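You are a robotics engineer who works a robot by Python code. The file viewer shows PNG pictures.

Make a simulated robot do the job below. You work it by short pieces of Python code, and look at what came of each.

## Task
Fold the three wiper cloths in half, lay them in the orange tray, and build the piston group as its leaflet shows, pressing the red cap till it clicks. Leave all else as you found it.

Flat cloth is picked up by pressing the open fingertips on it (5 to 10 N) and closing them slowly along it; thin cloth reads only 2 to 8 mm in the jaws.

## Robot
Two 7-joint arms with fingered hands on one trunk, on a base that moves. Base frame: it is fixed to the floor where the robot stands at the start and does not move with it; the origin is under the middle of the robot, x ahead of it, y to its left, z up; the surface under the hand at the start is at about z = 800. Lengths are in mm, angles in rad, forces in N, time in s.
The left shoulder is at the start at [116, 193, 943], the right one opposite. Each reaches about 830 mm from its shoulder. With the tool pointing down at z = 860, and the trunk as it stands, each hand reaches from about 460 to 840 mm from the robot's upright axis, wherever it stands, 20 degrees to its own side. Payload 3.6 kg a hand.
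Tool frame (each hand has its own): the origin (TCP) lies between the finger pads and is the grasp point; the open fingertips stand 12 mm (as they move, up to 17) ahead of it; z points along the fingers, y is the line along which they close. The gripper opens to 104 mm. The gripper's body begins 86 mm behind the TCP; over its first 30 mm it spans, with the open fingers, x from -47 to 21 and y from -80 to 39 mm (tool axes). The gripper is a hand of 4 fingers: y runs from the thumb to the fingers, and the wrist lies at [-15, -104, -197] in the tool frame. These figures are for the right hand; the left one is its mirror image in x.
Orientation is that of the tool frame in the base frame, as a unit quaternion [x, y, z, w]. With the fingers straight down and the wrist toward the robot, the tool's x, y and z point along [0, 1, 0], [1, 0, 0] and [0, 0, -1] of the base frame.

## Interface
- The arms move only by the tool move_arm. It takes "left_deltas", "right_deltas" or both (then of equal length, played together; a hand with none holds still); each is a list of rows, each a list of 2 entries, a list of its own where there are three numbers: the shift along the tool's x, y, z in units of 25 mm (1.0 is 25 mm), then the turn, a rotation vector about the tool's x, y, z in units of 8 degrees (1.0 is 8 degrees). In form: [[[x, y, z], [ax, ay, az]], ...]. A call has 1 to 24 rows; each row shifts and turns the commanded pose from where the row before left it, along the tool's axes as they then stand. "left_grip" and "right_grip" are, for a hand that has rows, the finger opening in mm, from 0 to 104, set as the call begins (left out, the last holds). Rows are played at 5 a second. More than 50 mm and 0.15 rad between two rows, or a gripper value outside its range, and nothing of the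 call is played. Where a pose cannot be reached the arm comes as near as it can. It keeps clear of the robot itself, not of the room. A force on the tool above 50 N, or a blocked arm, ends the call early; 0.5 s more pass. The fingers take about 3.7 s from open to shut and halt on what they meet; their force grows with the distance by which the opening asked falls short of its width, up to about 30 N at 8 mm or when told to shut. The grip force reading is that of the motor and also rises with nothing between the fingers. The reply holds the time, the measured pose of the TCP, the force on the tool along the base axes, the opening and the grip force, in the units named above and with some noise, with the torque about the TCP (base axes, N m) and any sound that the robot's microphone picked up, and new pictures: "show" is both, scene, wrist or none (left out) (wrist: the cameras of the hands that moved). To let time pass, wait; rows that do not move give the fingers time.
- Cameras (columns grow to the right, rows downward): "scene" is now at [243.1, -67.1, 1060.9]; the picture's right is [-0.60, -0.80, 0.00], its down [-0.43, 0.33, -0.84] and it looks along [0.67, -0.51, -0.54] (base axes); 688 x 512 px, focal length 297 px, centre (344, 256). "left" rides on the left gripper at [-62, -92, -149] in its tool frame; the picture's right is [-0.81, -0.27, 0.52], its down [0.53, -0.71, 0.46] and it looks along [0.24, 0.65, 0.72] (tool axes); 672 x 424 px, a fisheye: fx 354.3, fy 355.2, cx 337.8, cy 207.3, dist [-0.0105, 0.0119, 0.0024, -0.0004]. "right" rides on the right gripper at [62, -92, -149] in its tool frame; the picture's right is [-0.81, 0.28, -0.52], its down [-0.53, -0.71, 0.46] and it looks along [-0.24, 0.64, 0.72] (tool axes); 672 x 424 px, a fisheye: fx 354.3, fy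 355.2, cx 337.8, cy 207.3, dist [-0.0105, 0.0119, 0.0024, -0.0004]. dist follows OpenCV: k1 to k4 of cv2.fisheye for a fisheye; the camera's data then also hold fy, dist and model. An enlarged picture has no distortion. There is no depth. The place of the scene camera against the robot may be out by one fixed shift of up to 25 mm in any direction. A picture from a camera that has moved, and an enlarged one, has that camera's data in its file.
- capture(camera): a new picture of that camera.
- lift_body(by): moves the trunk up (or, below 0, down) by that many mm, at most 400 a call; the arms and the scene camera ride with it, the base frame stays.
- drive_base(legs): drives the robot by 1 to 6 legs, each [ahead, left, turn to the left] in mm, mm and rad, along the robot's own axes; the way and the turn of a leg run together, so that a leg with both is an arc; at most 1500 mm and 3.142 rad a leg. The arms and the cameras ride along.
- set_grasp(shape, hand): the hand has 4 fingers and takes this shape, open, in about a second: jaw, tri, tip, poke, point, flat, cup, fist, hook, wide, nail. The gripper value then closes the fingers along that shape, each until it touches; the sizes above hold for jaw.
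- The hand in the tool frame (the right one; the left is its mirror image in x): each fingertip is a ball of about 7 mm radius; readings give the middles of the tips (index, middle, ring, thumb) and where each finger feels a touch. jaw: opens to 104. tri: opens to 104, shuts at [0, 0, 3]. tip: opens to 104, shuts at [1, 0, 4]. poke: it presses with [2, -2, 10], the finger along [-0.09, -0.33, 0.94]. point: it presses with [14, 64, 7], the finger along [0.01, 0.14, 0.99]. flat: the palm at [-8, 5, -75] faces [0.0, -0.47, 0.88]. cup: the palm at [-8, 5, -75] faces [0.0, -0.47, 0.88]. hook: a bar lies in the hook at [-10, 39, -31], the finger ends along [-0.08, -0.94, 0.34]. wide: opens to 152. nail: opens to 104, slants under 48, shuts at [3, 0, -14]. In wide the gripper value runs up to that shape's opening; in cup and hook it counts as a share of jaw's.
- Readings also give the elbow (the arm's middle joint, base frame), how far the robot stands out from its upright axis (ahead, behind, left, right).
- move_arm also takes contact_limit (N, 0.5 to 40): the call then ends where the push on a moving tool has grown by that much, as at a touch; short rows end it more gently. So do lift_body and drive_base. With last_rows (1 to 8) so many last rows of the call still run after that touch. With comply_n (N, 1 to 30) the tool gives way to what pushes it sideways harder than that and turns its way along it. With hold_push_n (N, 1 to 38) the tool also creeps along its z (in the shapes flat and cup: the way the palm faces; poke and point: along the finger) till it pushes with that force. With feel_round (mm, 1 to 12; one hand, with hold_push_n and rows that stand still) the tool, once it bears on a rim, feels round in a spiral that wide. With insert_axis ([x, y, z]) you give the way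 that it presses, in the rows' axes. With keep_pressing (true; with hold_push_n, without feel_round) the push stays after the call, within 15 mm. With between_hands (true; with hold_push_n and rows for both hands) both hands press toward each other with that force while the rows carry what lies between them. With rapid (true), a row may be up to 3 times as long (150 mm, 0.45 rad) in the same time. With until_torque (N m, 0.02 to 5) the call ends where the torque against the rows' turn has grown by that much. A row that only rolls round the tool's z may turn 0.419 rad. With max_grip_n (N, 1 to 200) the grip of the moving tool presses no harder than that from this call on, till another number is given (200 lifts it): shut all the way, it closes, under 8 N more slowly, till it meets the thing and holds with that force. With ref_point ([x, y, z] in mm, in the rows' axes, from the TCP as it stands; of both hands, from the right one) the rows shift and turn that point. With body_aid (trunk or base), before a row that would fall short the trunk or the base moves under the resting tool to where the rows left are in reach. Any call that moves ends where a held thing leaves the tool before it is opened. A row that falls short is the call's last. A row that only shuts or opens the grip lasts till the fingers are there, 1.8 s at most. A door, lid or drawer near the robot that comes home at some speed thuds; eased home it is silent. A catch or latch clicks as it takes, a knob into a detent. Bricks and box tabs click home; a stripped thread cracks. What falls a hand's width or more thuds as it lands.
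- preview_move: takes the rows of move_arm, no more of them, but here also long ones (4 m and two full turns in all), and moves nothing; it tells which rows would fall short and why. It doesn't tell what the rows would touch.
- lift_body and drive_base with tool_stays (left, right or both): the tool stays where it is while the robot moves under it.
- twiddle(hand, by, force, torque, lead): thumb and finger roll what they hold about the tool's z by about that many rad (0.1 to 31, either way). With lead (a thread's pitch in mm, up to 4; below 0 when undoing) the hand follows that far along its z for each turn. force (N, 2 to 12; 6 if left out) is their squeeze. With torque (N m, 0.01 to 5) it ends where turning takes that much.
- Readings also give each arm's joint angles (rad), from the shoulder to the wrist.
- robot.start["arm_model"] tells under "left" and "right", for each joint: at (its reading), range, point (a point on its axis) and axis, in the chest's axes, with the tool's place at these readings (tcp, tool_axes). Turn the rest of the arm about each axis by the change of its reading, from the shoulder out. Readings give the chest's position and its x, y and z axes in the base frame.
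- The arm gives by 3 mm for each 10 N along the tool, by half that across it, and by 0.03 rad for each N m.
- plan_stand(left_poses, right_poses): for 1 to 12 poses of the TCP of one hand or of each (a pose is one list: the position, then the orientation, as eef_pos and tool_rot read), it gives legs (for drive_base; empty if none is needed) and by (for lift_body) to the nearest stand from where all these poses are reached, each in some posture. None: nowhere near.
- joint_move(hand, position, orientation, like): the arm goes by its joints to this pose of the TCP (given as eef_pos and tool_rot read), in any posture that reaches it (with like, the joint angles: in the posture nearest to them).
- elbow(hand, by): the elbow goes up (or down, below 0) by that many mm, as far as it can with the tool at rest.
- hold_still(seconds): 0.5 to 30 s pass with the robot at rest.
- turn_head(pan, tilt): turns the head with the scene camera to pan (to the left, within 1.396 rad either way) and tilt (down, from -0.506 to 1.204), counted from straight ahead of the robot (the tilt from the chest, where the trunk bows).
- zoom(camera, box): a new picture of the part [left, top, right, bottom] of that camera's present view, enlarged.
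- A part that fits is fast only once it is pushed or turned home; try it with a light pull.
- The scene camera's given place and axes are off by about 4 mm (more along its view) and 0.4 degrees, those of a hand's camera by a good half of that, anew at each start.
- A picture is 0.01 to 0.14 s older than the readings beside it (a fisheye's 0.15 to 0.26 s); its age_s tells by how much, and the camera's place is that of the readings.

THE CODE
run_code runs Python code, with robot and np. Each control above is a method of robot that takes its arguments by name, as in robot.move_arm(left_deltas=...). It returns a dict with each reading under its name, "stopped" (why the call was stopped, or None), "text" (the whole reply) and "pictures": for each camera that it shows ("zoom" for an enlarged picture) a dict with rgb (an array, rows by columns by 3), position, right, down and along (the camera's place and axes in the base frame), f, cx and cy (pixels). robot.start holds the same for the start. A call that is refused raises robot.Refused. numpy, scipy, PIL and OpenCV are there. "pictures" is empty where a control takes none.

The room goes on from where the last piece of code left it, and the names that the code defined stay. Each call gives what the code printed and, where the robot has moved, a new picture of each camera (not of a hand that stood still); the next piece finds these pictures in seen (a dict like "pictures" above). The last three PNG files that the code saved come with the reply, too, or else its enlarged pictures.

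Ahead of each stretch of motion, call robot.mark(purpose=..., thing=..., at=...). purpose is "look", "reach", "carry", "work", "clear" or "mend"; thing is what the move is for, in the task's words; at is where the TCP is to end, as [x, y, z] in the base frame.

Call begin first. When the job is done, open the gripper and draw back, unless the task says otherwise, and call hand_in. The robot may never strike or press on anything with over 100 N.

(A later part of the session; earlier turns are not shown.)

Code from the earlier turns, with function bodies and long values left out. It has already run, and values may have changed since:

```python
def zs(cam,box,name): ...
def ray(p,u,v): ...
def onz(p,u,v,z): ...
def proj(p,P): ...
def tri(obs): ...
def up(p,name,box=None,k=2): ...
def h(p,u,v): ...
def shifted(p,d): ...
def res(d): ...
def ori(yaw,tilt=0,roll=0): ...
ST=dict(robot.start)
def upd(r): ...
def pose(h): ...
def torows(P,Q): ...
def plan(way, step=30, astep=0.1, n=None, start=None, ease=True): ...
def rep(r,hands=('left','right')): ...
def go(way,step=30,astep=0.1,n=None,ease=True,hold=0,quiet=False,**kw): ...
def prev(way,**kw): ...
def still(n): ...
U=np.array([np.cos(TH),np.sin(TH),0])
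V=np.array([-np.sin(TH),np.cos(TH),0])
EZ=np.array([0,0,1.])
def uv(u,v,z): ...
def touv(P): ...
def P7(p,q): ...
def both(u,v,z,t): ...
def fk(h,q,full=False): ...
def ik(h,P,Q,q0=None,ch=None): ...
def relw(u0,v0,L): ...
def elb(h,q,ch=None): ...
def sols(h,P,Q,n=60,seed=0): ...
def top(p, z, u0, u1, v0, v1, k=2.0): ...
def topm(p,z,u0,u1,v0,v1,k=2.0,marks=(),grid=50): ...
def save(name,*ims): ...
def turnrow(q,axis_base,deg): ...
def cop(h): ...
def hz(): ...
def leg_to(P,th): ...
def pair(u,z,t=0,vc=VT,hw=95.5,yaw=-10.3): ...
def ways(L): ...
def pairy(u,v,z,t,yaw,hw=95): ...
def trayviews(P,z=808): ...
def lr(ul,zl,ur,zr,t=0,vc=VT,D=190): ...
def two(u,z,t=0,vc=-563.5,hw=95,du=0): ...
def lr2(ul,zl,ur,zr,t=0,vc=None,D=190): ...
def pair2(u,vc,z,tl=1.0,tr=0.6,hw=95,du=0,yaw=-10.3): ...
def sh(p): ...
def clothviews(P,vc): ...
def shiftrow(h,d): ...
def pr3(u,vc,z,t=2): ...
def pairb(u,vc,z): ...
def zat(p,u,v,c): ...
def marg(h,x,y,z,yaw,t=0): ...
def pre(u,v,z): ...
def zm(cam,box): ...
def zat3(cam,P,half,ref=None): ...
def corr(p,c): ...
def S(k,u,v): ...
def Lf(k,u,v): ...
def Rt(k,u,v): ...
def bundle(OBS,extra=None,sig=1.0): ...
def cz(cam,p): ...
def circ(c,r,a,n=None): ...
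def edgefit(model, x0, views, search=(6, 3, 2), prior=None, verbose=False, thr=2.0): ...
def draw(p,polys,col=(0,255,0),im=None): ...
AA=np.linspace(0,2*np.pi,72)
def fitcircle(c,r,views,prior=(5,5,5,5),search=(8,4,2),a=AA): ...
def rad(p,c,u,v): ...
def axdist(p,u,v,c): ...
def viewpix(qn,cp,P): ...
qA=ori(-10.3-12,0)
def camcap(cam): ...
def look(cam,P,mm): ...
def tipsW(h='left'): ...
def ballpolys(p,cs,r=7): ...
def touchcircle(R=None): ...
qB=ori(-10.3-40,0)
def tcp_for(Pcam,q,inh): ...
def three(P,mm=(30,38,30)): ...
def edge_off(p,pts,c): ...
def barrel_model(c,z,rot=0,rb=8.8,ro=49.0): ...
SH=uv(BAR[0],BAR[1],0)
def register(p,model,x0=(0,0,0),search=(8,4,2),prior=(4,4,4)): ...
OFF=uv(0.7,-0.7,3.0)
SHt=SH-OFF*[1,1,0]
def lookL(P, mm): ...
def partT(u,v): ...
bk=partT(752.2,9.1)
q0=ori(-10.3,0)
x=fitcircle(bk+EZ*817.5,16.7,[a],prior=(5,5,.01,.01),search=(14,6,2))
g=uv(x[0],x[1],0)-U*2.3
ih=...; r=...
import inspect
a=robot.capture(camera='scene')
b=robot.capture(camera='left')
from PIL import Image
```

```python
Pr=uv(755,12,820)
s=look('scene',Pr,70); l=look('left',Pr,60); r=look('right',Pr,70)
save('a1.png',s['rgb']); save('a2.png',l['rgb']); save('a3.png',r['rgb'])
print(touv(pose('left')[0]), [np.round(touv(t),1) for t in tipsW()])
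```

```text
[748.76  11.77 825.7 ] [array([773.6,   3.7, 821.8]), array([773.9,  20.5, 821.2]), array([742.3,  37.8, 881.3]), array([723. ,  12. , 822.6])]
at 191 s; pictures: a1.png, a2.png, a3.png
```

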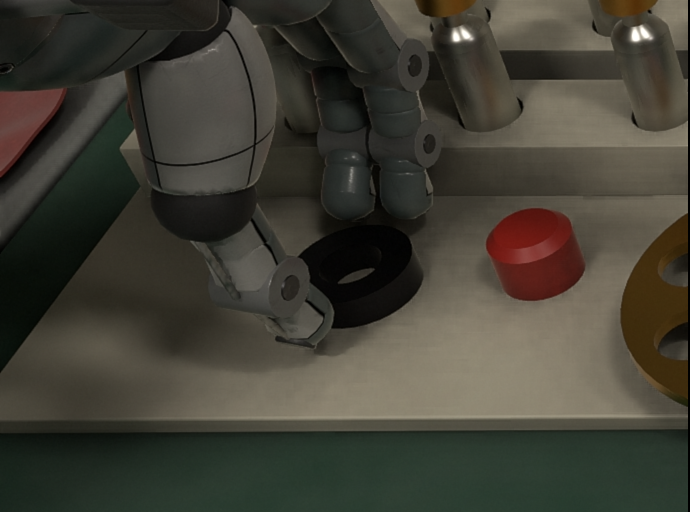

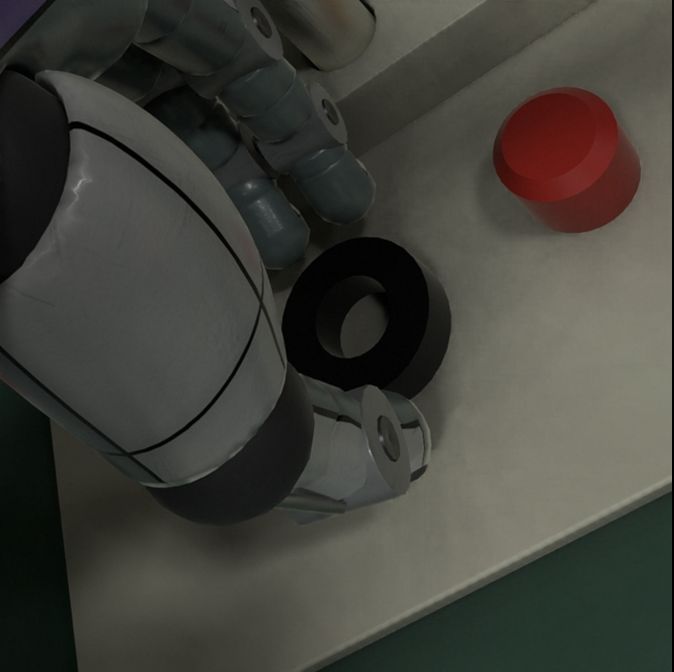

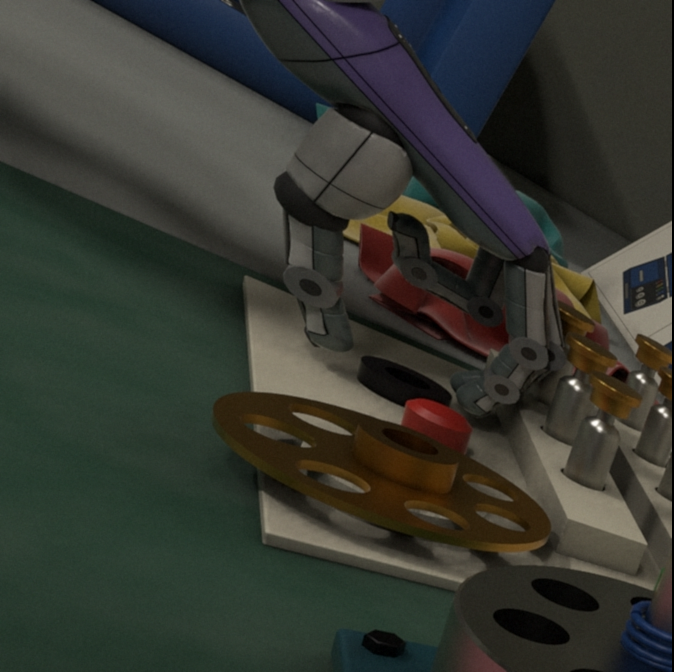

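```python
q=ori(-10.3)
robot.mark(purpose='reach',thing='black ring',at=list(uv(731,12,823.8)))
r=go({'left':[(uv(746,12,824.2),q),(uv(731,12,823.8),q)]},step=5,contact_limit=5)
print(touv(pose('left')[0]), r.get('left_touch'))
Pr=uv(737,12,817)
s=look('scene',Pr+OFF,50); l=lookL(Pr,45)
x=fitcircle(uv(737,12,816.8),16.7,[l],prior=(6,6,0.3,0.3))
print(x)
save('a1.png',s['rgb']); 
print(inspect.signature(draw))
```

```text
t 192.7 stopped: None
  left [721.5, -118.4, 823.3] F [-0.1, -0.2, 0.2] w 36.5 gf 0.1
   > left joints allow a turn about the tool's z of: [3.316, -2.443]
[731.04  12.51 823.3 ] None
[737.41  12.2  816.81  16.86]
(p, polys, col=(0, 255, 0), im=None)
at 193 s; pictures: scene, left, a1.png
```

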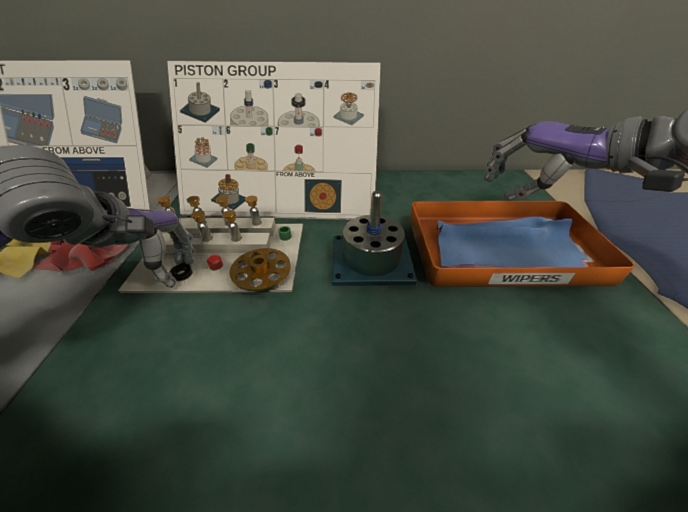

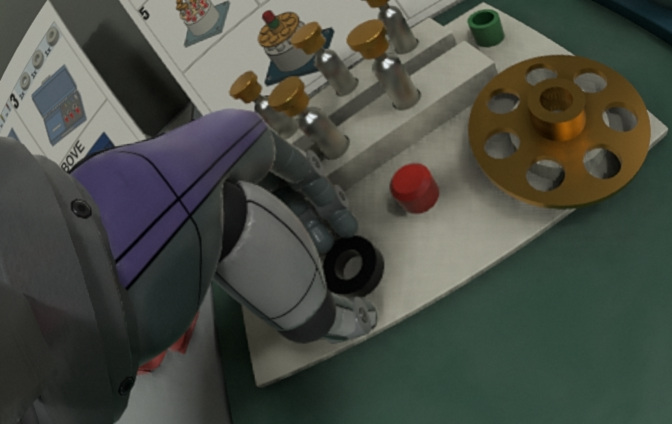

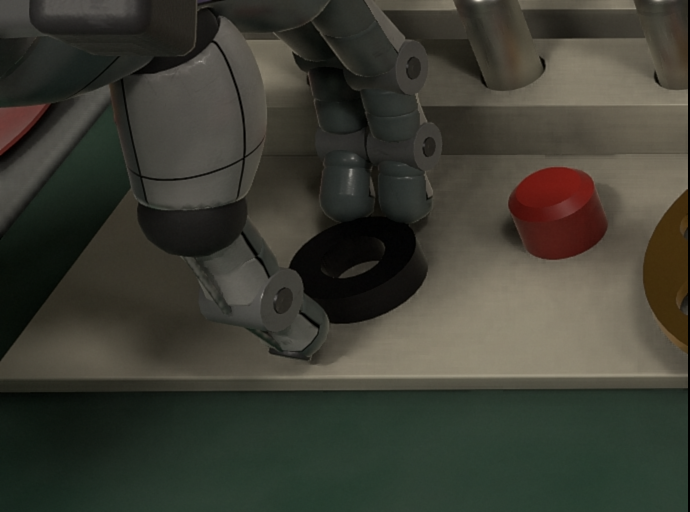

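```python
save('a1.png',draw(l,[circ(uv(*x[:3]),x[3],AA)]))
robot.mark(purpose='reach',thing='black ring',at=list(uv(735.8,12.2,817.3)))
r=go({'left':[(uv(734.3,12.2,821.5),q),(uv(735.8,12.2,817.3),q)]},step=3,contact_limit=4)
print(touv(pose('left')[0]), r.get('left_touch'))
if not r['stopped']:
    r=upd(robot.move_arm(left_deltas=still(4),left_grip=27,max_grip_n=8)); rep(r,['left'])
    print(ST['left_fingertips'], r.get('left_touch'))
```

```text
t 194.0 stopped: None
  left [726.1, -119.8, 818.0] F [-0.4, -0.2, 2.3] w 36.2 gf 0.1
   > left_touch: [-, -, -, [-3.2, -30.2, 12.2]]
   > left joints allow a turn about the tool's z of: [3.316, -2.443]
[735.82  11.96 818.  ] [None, None, None, [-3.2, -30.2, 12.2]]
t 195.4 stopped: None
  left [726.2, -119.5, 817.6] F [-0.2, 0.3, 1.7] w 29.9 gf 8.2
   > left_mean force: [-0.66, 0.04, 2.0]
   > left_touch: [[-8.7, 17.4, 5.4], [7.9, 15.8, 2.5], -, [0.5, -17.6, 4.1]]
   > right_mean force: [-0.73, 0.46, 0.49]
   > left joints allow a turn about the tool's z of: [3.316, -2.443]
[[-9.2, 21.2, 3.9], [9.4, 21.0, 2.1], [25.0, -5.4, -62.8], [0.4, -21.1, 2.0]] [[-8.7, 17.4, 5.4], [7.9, 15.8, 2.5], None, [0.5, -17.6, 4.1]]
at 195 s; pictures: scene, left, a1.png
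```

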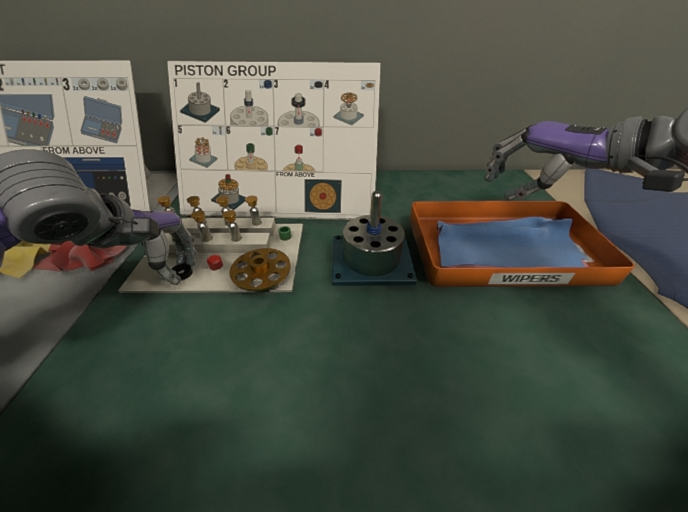

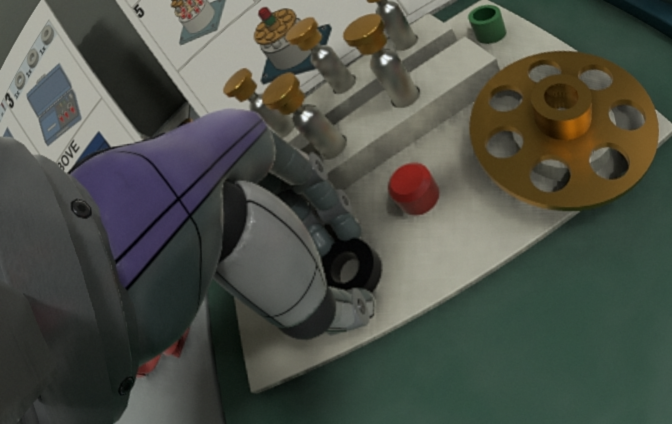

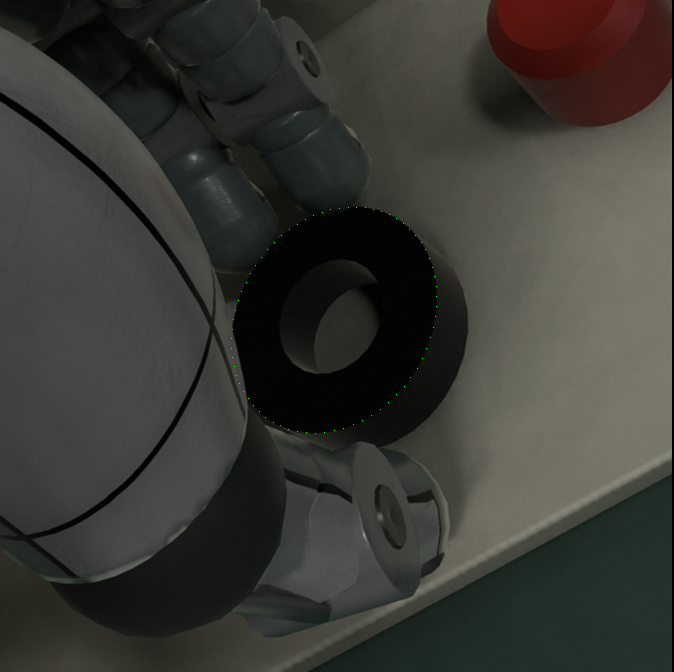

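```python
c=touchcircle(); print(c)
inh=np.array([c[0],c[1],0])
print(SHt,SH,OFF)
tgt=np.array([SHt[0],SHt[1],956.5])-qB.apply(inh)
robot.mark(purpose='carry',thing='black ring',at=list(tgt))
p0=pose('left')[0]
way=[(uv(733,12,850),q),(uv(730,-10,925),ori(-14)),(uv(755,-220,975),ori(-40)),(tgt+[0,0,10],qB),(tgt,qB)]
r=go({'left':way},step=30,hold=2)
print(r.get('left_touch'), tgt)
```

```text
[[-8.7, 17.4, 5.4], [7.9, 15.8, 2.5], None, [0.5, -17.6, 4.1]]
[-1.96  0.46 18.23]
[ 709.88 -447.93    0.  ] [ 710.44 -448.74    0.  ] [ 0.56 -0.81  3.  ]
t 199.3 stopped: None
  left [710.4, -447.0, 955.4] F [-0.5, 0.1, -0.6] w 29.6 gf 8.4
   > left_mean force: [-0.49, -0.07, -0.53]
   > left_touch: [[-6.5, 16.1, 4.2], [7.3, 17.4, 3.3], -, [1.6, -16.0, 3.2]]
   > right_mean force: [-0.65, 0.25, 0.41]
   > left joints allow a turn about the tool's z of: [1.222, -1.92]
[[-6.5, 16.1, 4.2], [7.3, 17.4, 3.3], None, [1.6, -16.0, 3.2]] [ 711.09 -446.32  956.5 ]
at 199 s; pictures: scene, left
```

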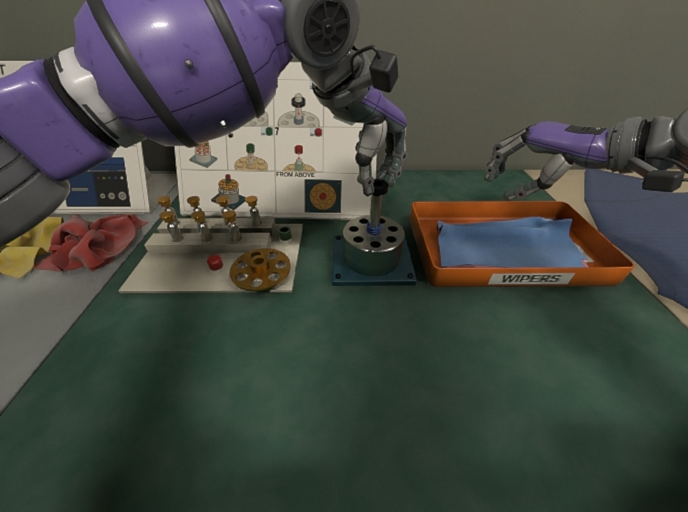

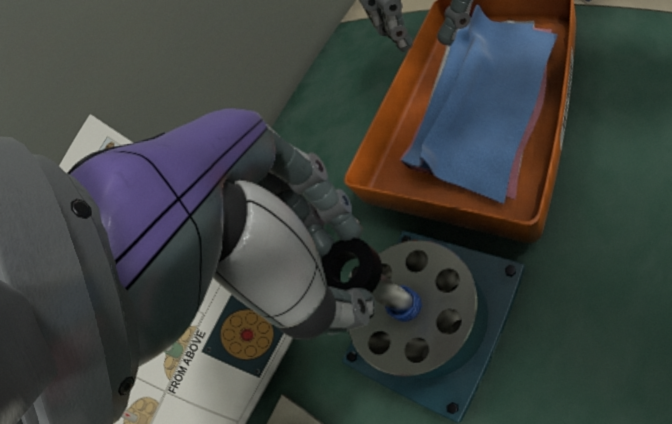

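```python
T3=three(np.array([SH[0],SH[1],946]))
for k,v in T3.items(): save('a_'+k+'.png',v['rgb'])
```

```text
at 199 s; pictures: a_left.png, a_scene.png, a_right.png
```

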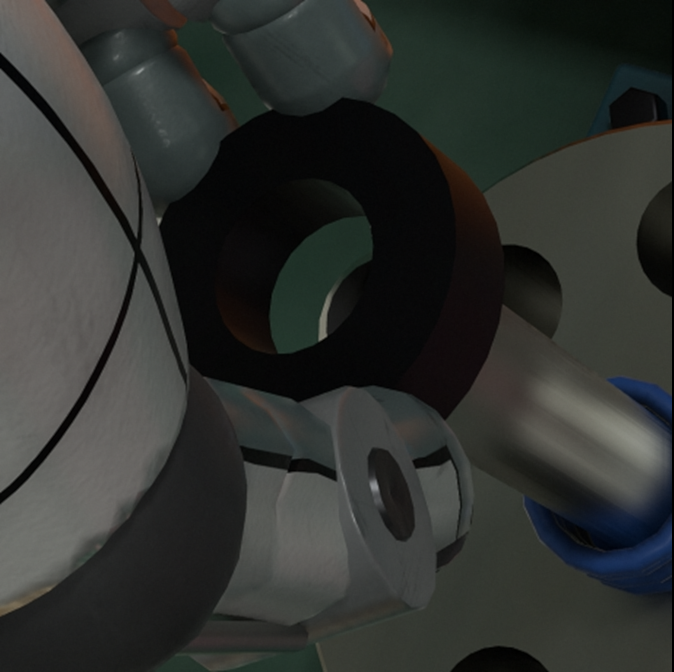

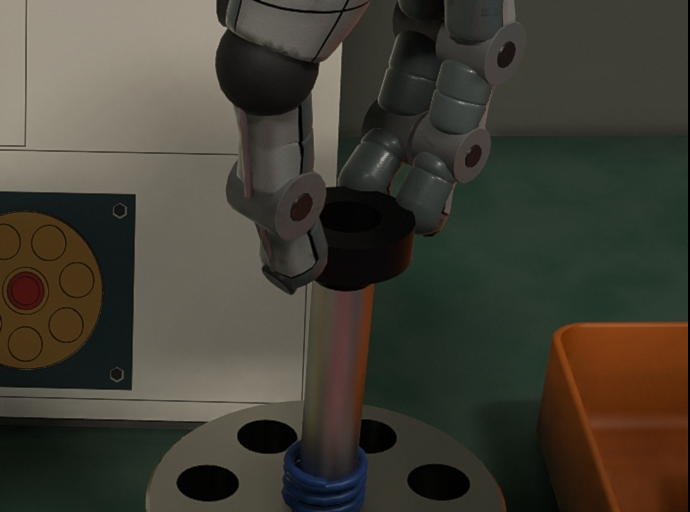

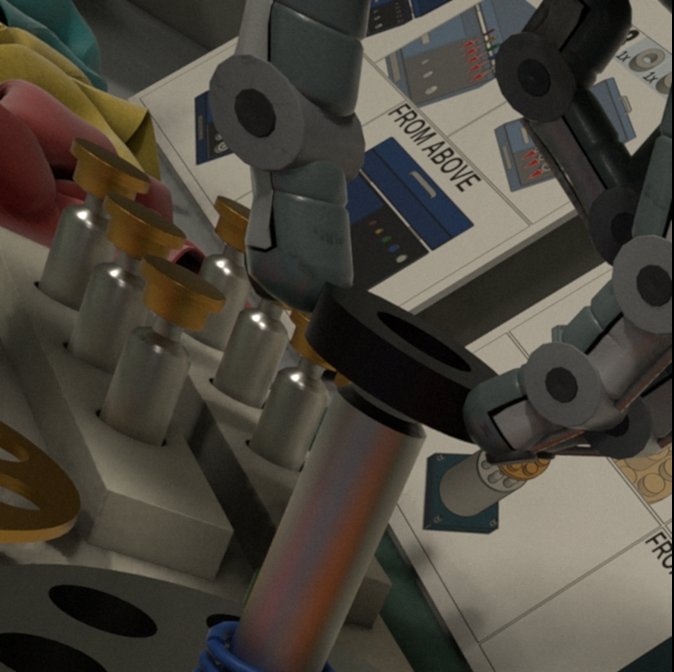

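```python
def shaft_off(p,z0=895,z1=936,c=None,r=7.8):
    # lateral offset (mm) of the shaft's silhouette from the model axis in picture p
    c=SH if c is None else c
    o=p['position']; d=np.r_[(c-o)[:2],0]; d/=np.linalg.norm(d); n=np.cross(d,EZ)
    zz=np.linspace(z0,z1,30)
    def m(x,i): return [np.array([[c[0],c[1],z] for z in zz])+n*(x[0]+s*x[1]) for s in(-1,1)]
    x=edgefit(m,[0,r],[p],(12,5,2),(4,0.5))
    return x,n
R3={}
for k,p in T3.items():
    x,n=shaft_off(p,900 if k!='left' else 895,936 if k!='left' else 925); print(k,x,n)
    R3[k]=shifted(p,-n*x[0])
c0=np.array([SH[0],SH[1],957.5])
def ringm(x,i):
    c=uv(*x[:3]); n=EZ+U*x[3]+V*x[4]
    return [circ(c,8.5,AA,n),circ(c,16.75,AA,n)]
x0=[*touv(c0+U*1.5),0,0]
vs=[R3['left'],R3['scene'],R3['right']]
x=edgefit(ringm,x0,vs,(14,8,4,2),(4,4,4,.1,.1),True,thr=1.0); print(x, touv(SH))
for k in R3: save('a_'+k+'.png',draw(R3[k],ringm(x,0)+[circ(np.array([SH[0],SH[1],940.1]),7.8,AA)]))
```

```text
left [0.07 7.64] [-0.3  -0.95  0.  ]
scene [0.24 7.94] [-0.3  -0.95  0.  ]
right [-0.23  8.03] [ 0.85 -0.53  0.  ]
  rms 0.59 n 332
[ 780.67 -314.41  956.52    0.01   -0.01] [ 779.23 -314.48    0.  ]
at 199 s; pictures: a_left.png, a_scene.png, a_right.png
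```

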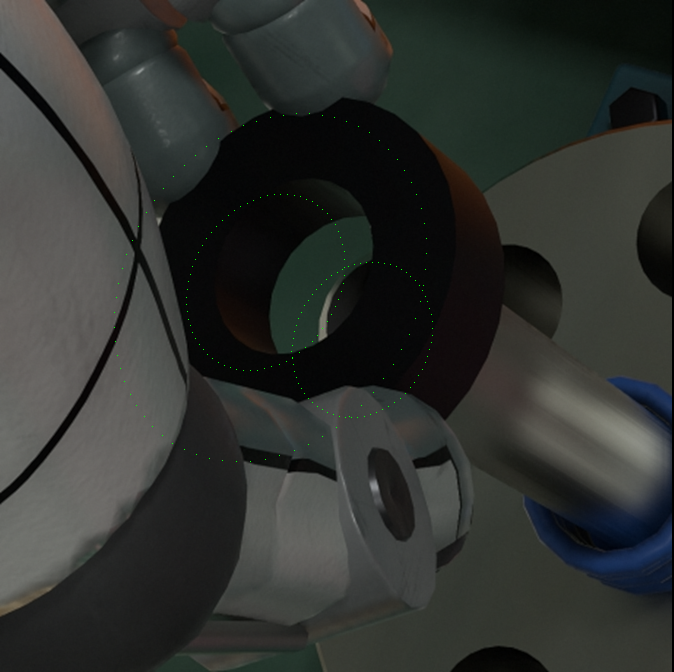

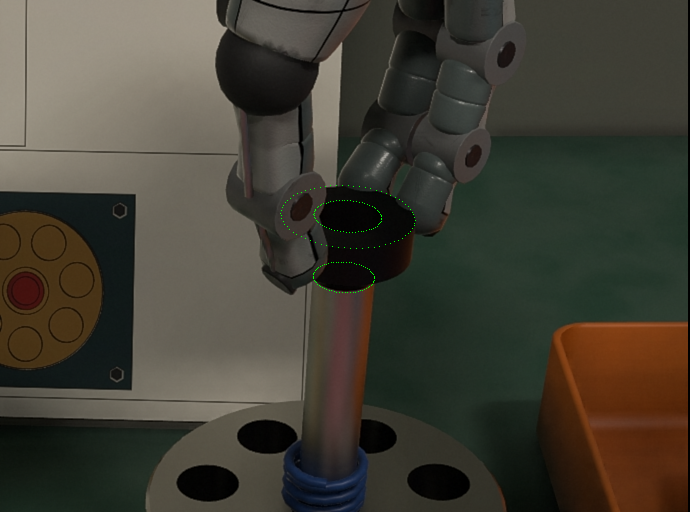

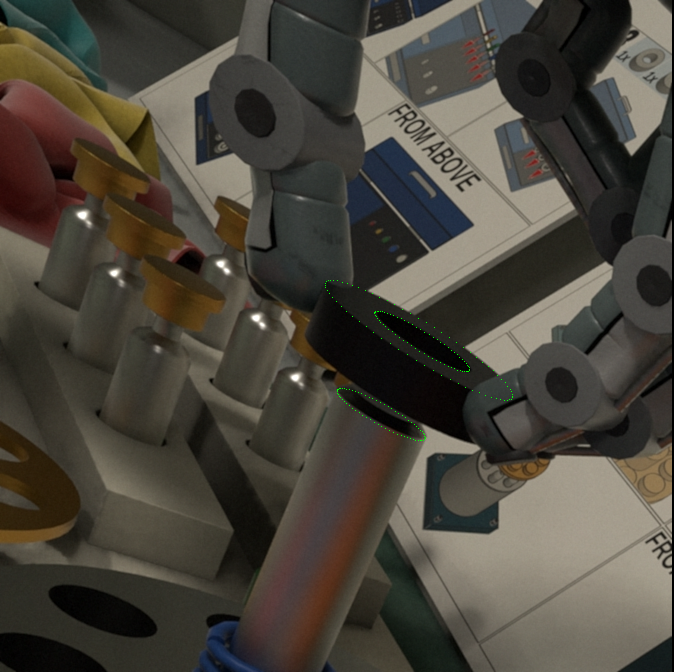

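```python
p0,_=pose('left')
pc=p0-U*1.45-V*0.1
print(touv(pc))
robot.mark(purpose='carry',thing='black ring',at=[pc[0],pc[1],896.5])
r=go({'left':[(np.r_[pc[:2],953.5],qB),(np.r_[pc[:2],944],qB),(np.r_[pc[:2],896.5],qB)]},step=5,contact_limit=4)
print(touv(pose('left')[0]),r.get('left_touch'))
T3=three(np.array([SH[0],SH[1],895]),(40,45,40))
save('a_scene.png',T3['scene']['rgb']); save('a_right.png',T3['right']['rgb'])
```

```text
[ 777.43 -312.88  955.4 ]
t 202.4 stopped: None
  left [709.4, -446.4, 896.8] F [0.0, -0.5, -0.2] w 29.0 gf 8.6
   > left_touch: [[-7.3, 15.5, 3.7], [8.6, 15.7, 2.9], -, [1.0, -15.6, 3.3]]
   > left joints allow a turn about the tool's z of: [1.222, -1.92]
[ 777.79 -312.36  896.8 ] [[-7.3, 15.5, 3.7], [8.6, 15.7, 2.9], None, [1.0, -15.6, 3.3]]
at 202 s; pictures: scene, left, a_scene.png, a_right.png
```

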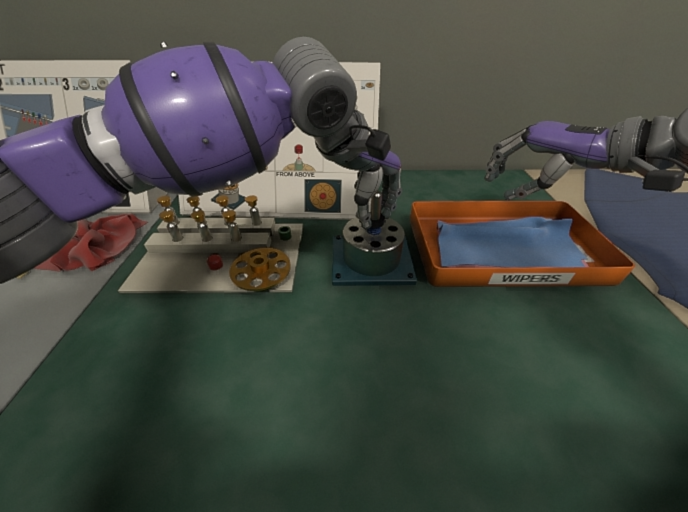

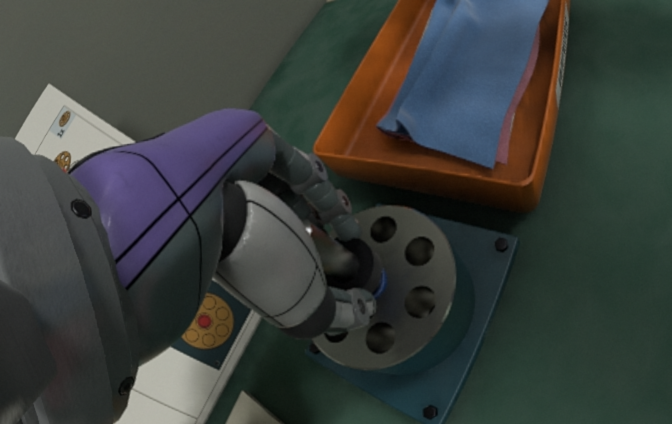

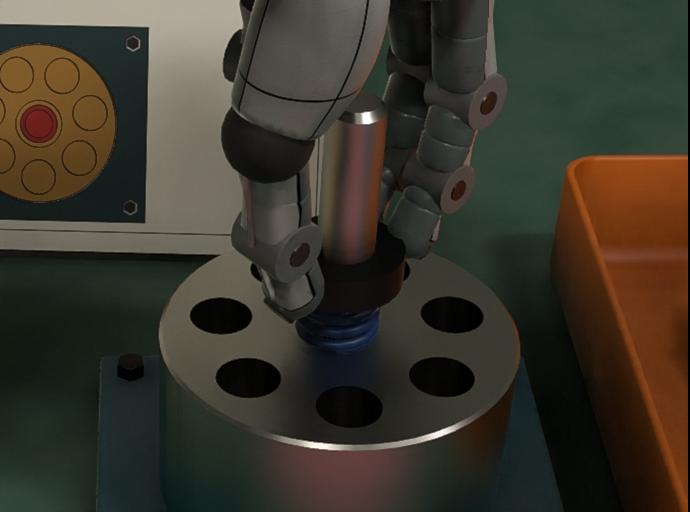

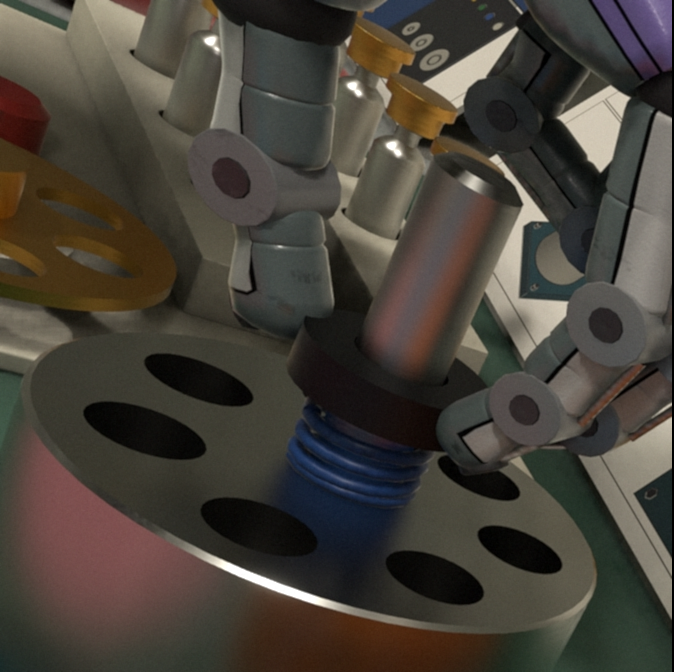

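```python
PL=partT(739.1,-126.1)
tg=np.r_[PL[:2],0]-qB.apply([0,1,0]); tg[2]=858
p0,_=pose('left')
way=[(np.r_[p0[:2],925],qB),(np.r_[p0[:2],955]+V*3,qB),(uv(765,-260,965),qB),(uv(742,-150,915),qB),(tg+[0,0,15],qB),(tg,qB)]
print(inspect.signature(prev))
d=plan({'left':way},30)
print(robot.preview_move(**d)['text'])
```

```text
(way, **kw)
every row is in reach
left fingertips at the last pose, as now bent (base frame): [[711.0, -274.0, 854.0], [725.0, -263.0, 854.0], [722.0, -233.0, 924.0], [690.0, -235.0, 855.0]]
at 202 s; pictures: scene
```

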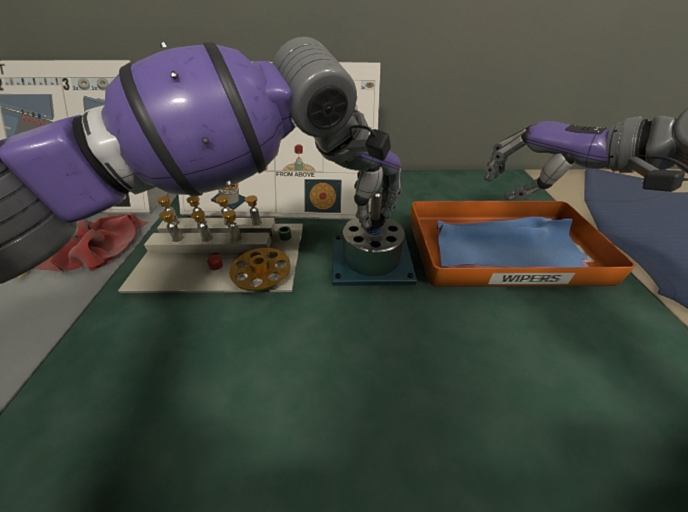

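```python
robot.mark(purpose='clear',thing='black ring',at=[p0[0],p0[1],955])
r=upd(robot.move_arm(left_deltas=still(2),left_grip=40))
robot.mark(purpose='reach',thing='brass plate',at=list(tg))
r=go({'left':way},step=30,hold=1)
l=lookL(np.r_[PL[:2],830],62)
hub=fitcircle(np.r_[PL[:2],836.6],15,[l],prior=(5,5,0.5,0.3),search=(10,5,2)); print(hub,touv(PL))
save('a1.png',draw(l,[circ(uv(*hub[:3]),hub[3],AA),circ(uv(*hub[:3]),8.4,AA),circ(uv(hub[0],hub[1],hub[2]-14),49.6,AA)]))
s=look('scene',np.array([SH[0],SH[1],895]),50); save('a2.png',s['rgb'])
```

```text
t 206.6 stopped: None
  left [704.3, -251.8, 857.6] F [-0.1, -0.2, 0.0] w 40.3 gf 0.2
   > left joints allow a turn about the tool's z of: [2.793, -2.967]
[ 737.29 -124.01  836.57   14.78] [ 737.7 -123.3    0. ]
at 207 s; pictures: scene, left, a1.png, a2.png
```

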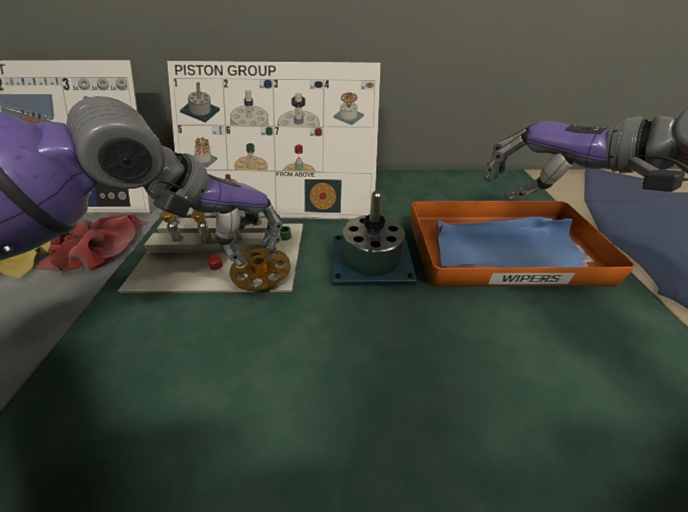

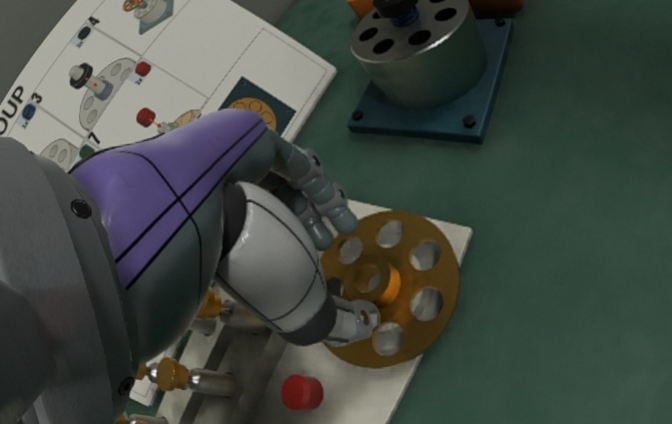

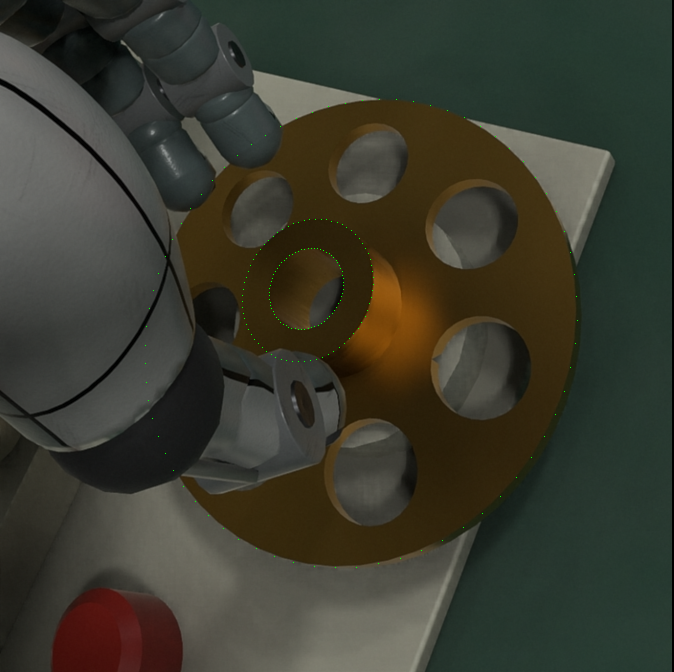

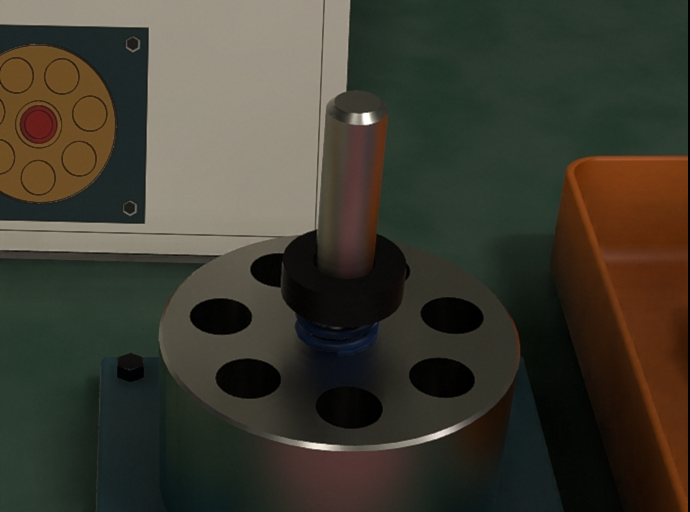

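```python
g=uv(hub[0],hub[1],836.2)-qB.apply([0,1.0,0])
robot.mark(purpose='reach',thing='brass plate',at=list(g))
r=go({'left':[(g+[0,0,10],qB),(g,qB)]},step=5,contact_limit=4)
print(touv(pose('left')[0]),touv(g), r.get('left_touch'))
if not r['stopped']:
    r=upd(robot.move_arm(left_deltas=still(5),left_grip=22,max_grip_n=14)); rep(r,['left'])
    print(ST['left_fingertips'], r.get('left_touch'))
l=lookL(np.r_[PL[:2],830],62)
def platem(x,i):
    c=uv(*x[:3]); n=EZ+U*x[4]+V*x[5]; n/=np.linalg.norm(n)
    hc=circ(c,34,np.radians(180+x[3]+np.arange(7)*360/7),n)
    return [circ(c,49.6,AA,n),circ(c+n*14,8.4,AA,n),circ(c+n*14,14.9,AA,n)]+[circ(h,9.8,AA[::2],n) for h in hc]
xp=edgefit(platem,[hub[0],hub[1],822.6,0.5,0,0],[l],(10,5,2),(3,3,1,3,.05,.05),True); print(xp)
save('a1.png',draw(l,platem(xp,0)))
```

```text
t 208.4 stopped: None
  left [702.5, -253.5, 836.4] F [-0.1, -0.1, -0.2] w 40.3 gf 0.0
   > left joints allow a turn about the tool's z of: [2.793, -3.142]
[ 736.51 -123.81  836.4 ] [ 736.52 -123.37  836.2 ] None
t 210.7 stopped: None
  left [702.7, -253.6, 836.9] F [0.3, -0.2, 0.7] w 22.9 gf 5.7
   > left_mean force: [-0.01, -0.47, -0.01]
   > left_touch: [[-5.1, 14.2, 4.1], [6.2, 13.8, 3.9], -, [-0.2, -14.6, 3.2]]
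   > right_mean force: [-0.63, 0.41, 0.41]
   > left joints allow a turn about the tool's z of: [2.793, -3.142]
[[-9.1, 19.9, 3.7], [7.7, 19.3, 3.4], [24.7, -5.0, -64.7], [0.3, -19.7, 3.1]] [[-5.1, 14.2, 4.1], [6.2, 13.8, 3.9], None, [-0.2, -14.6, 3.2]]
  rms 0.5 n 338
[ 738.3  -123.92  823.44    1.9     0.      0.  ]
at 211 s; pictures: scene, left, a1.png
```

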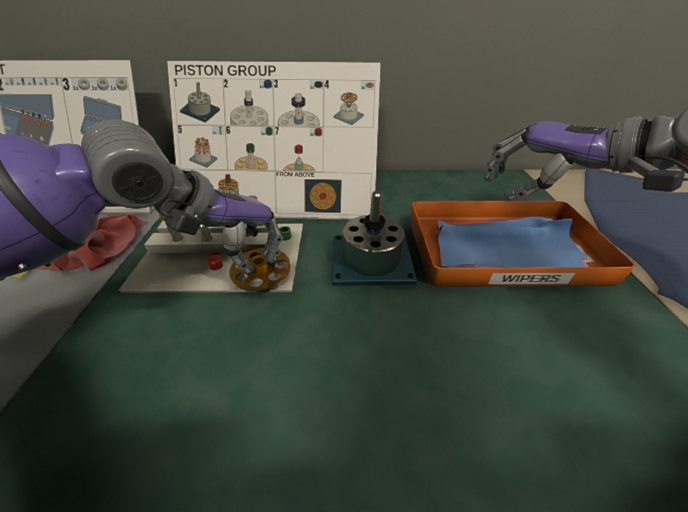

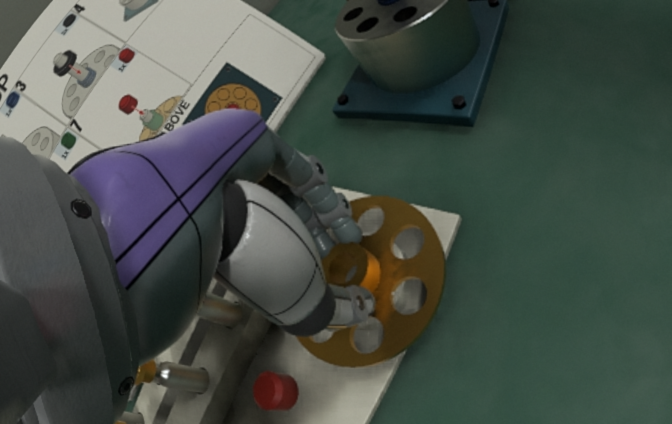

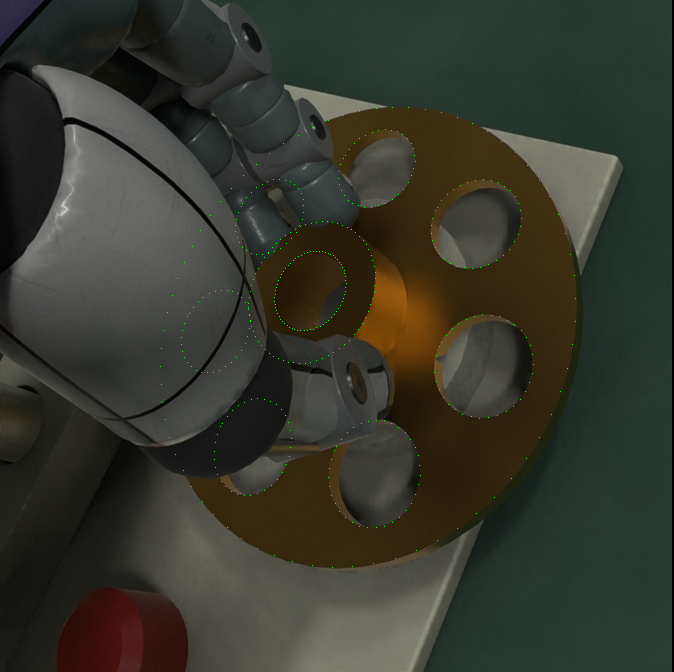

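```python
r=upd(robot.move_arm(left_deltas=still(3),left_grip=18,max_grip_n=15)); rep(r,['left'])
p0,_=pose('left')
robot.mark(purpose='carry',thing='brass plate',at=[SHt[0],SHt[1],965])
if ST['left_grip_force']>10:
    r=go({'left':[(p0+[0,0,30],qB)]},step=8,hold=2)
    l=lookL(np.r_[PL[:2],860],62)
    xp=edgefit(platem,[738,-124,853,1.5,0,0],[l],(12,6,3,2),(3,3,2,3,.05,.05),True); print(xp)
    save('a1.png',draw(l,platem(xp,0)))
    p,qq=pose('left'); print('inhand',qq.inv().apply(uv(*xp[:3])-p))
    s=look('right',np.r_[PL[:2],860],70); save('a2.png',s['rgb'])
```

```text
t 211.5 stopped: None
  left [702.5, -253.5, 836.5] F [0.0, -0.2, 0.1] w 24.1 gf 12.6
   > left_mean force: [-0.03, -0.21, 0.01]
   > left_touch: [[-6.7, 14.2, 3.6], [6.4, 13.5, 3.9], -, [0.1, -13.9, 3.3]]
   > right_mean force: [-0.62, 0.44, 0.4]
   > left joints allow a turn about the tool's z of: [2.793, -3.142]
t 213.2 stopped: None
  left [702.5, -253.6, 866.7] F [-0.3, -0.3, -2.3] w 22.6 gf 15.2
   > left_mean force: [-0.35, -0.18, -2.41]
   > left_touch: [[-5.6, 14.1, 4.1], [5.8, 14.3, 3.3], -, [0.0, -13.9, 2.6]]
   > right_mean force: [-0.62, 0.41, 0.42]
   > left joints allow a turn about the tool's z of: [2.793, -2.967]
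  rms 0.48 n 341
[ 737.96 -124.02  852.99    2.08    0.01   -0.  ]
inhand [ 0.89  1.26 13.7 ]
at 213 s; pictures: scene, left, a1.png, a2.png
```

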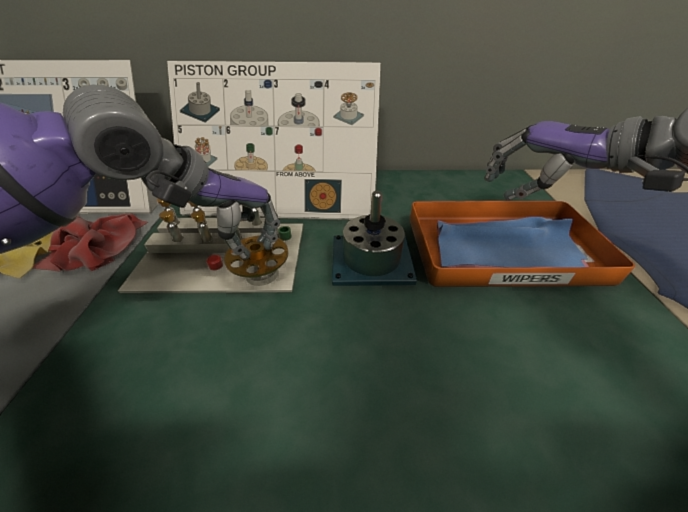

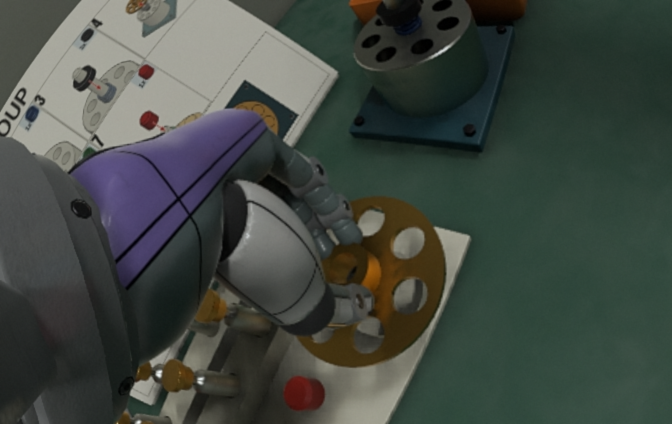

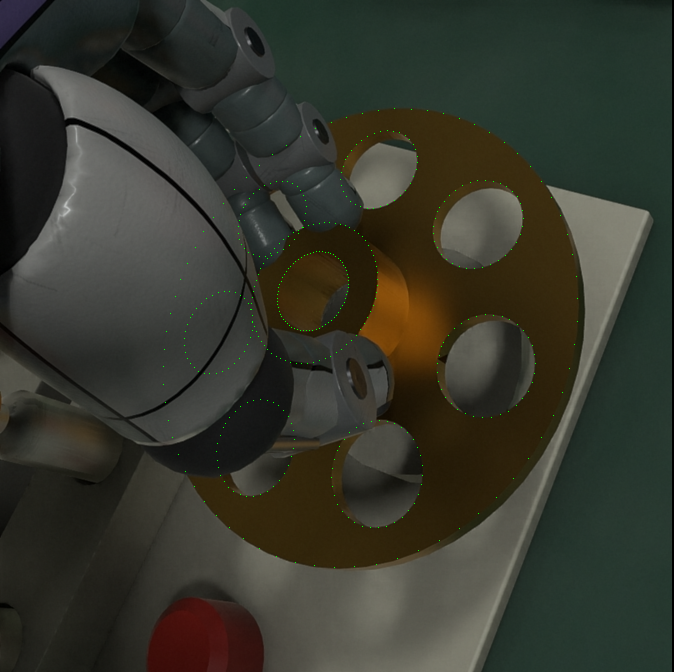

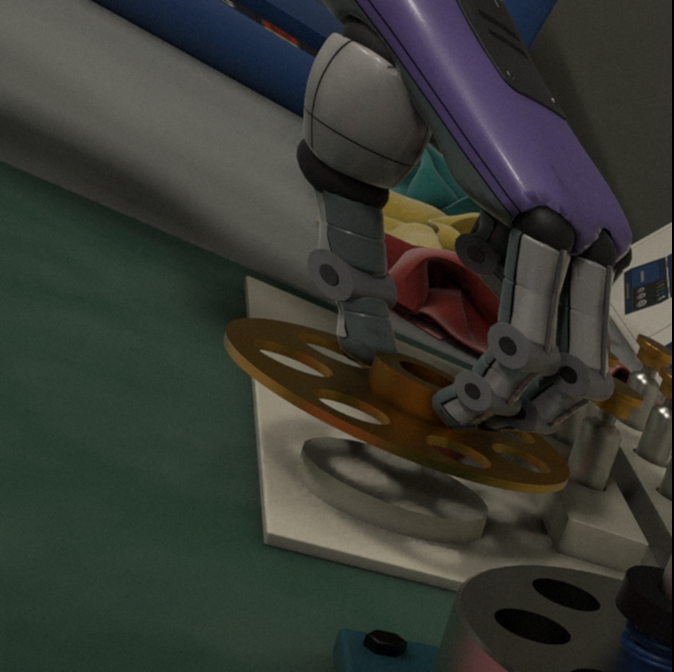

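```python
qP=ori(-50.3-1.4)
inh=np.array([0.5,1.2,0])
tgt=np.array([SHt[0],SHt[1],962])-qP.apply(inh)
robot.mark(purpose='carry',thing='brass plate',at=list(tgt))
way=[(uv(742,-140,925),qB),(uv(760,-225,975),qP),(tgt+[0,0,12],qP),(tgt,qP)]
r=go({'left':way},step=24,hold=2)
print(tgt)
T3=three(np.array([SH[0],SH[1],946]),(62,65,60))
for k,v in T3.items(): save('a_'+k+'.png',v['rgb'])
```

```text
t 216.4 stopped: None
  left [708.9, -448.0, 960.8] F [-0.4, -0.2, -2.4] w 22.6 gf 14.7
   > left_mean force: [-0.29, -0.24, -2.45]
   > left_touch: [[-6.7, 13.8, 4.2], [6.2, 14.5, 4.2], -, [0.1, -13.7, 3.4]]
   > right_mean force: [-0.58, 0.36, 0.38]
   > left joints allow a turn about the tool's z of: [1.222, -1.92]
[ 708.74 -447.3   962.  ]
at 216 s; pictures: scene, left, a_left.png, a_scene.png, a_right.png
```

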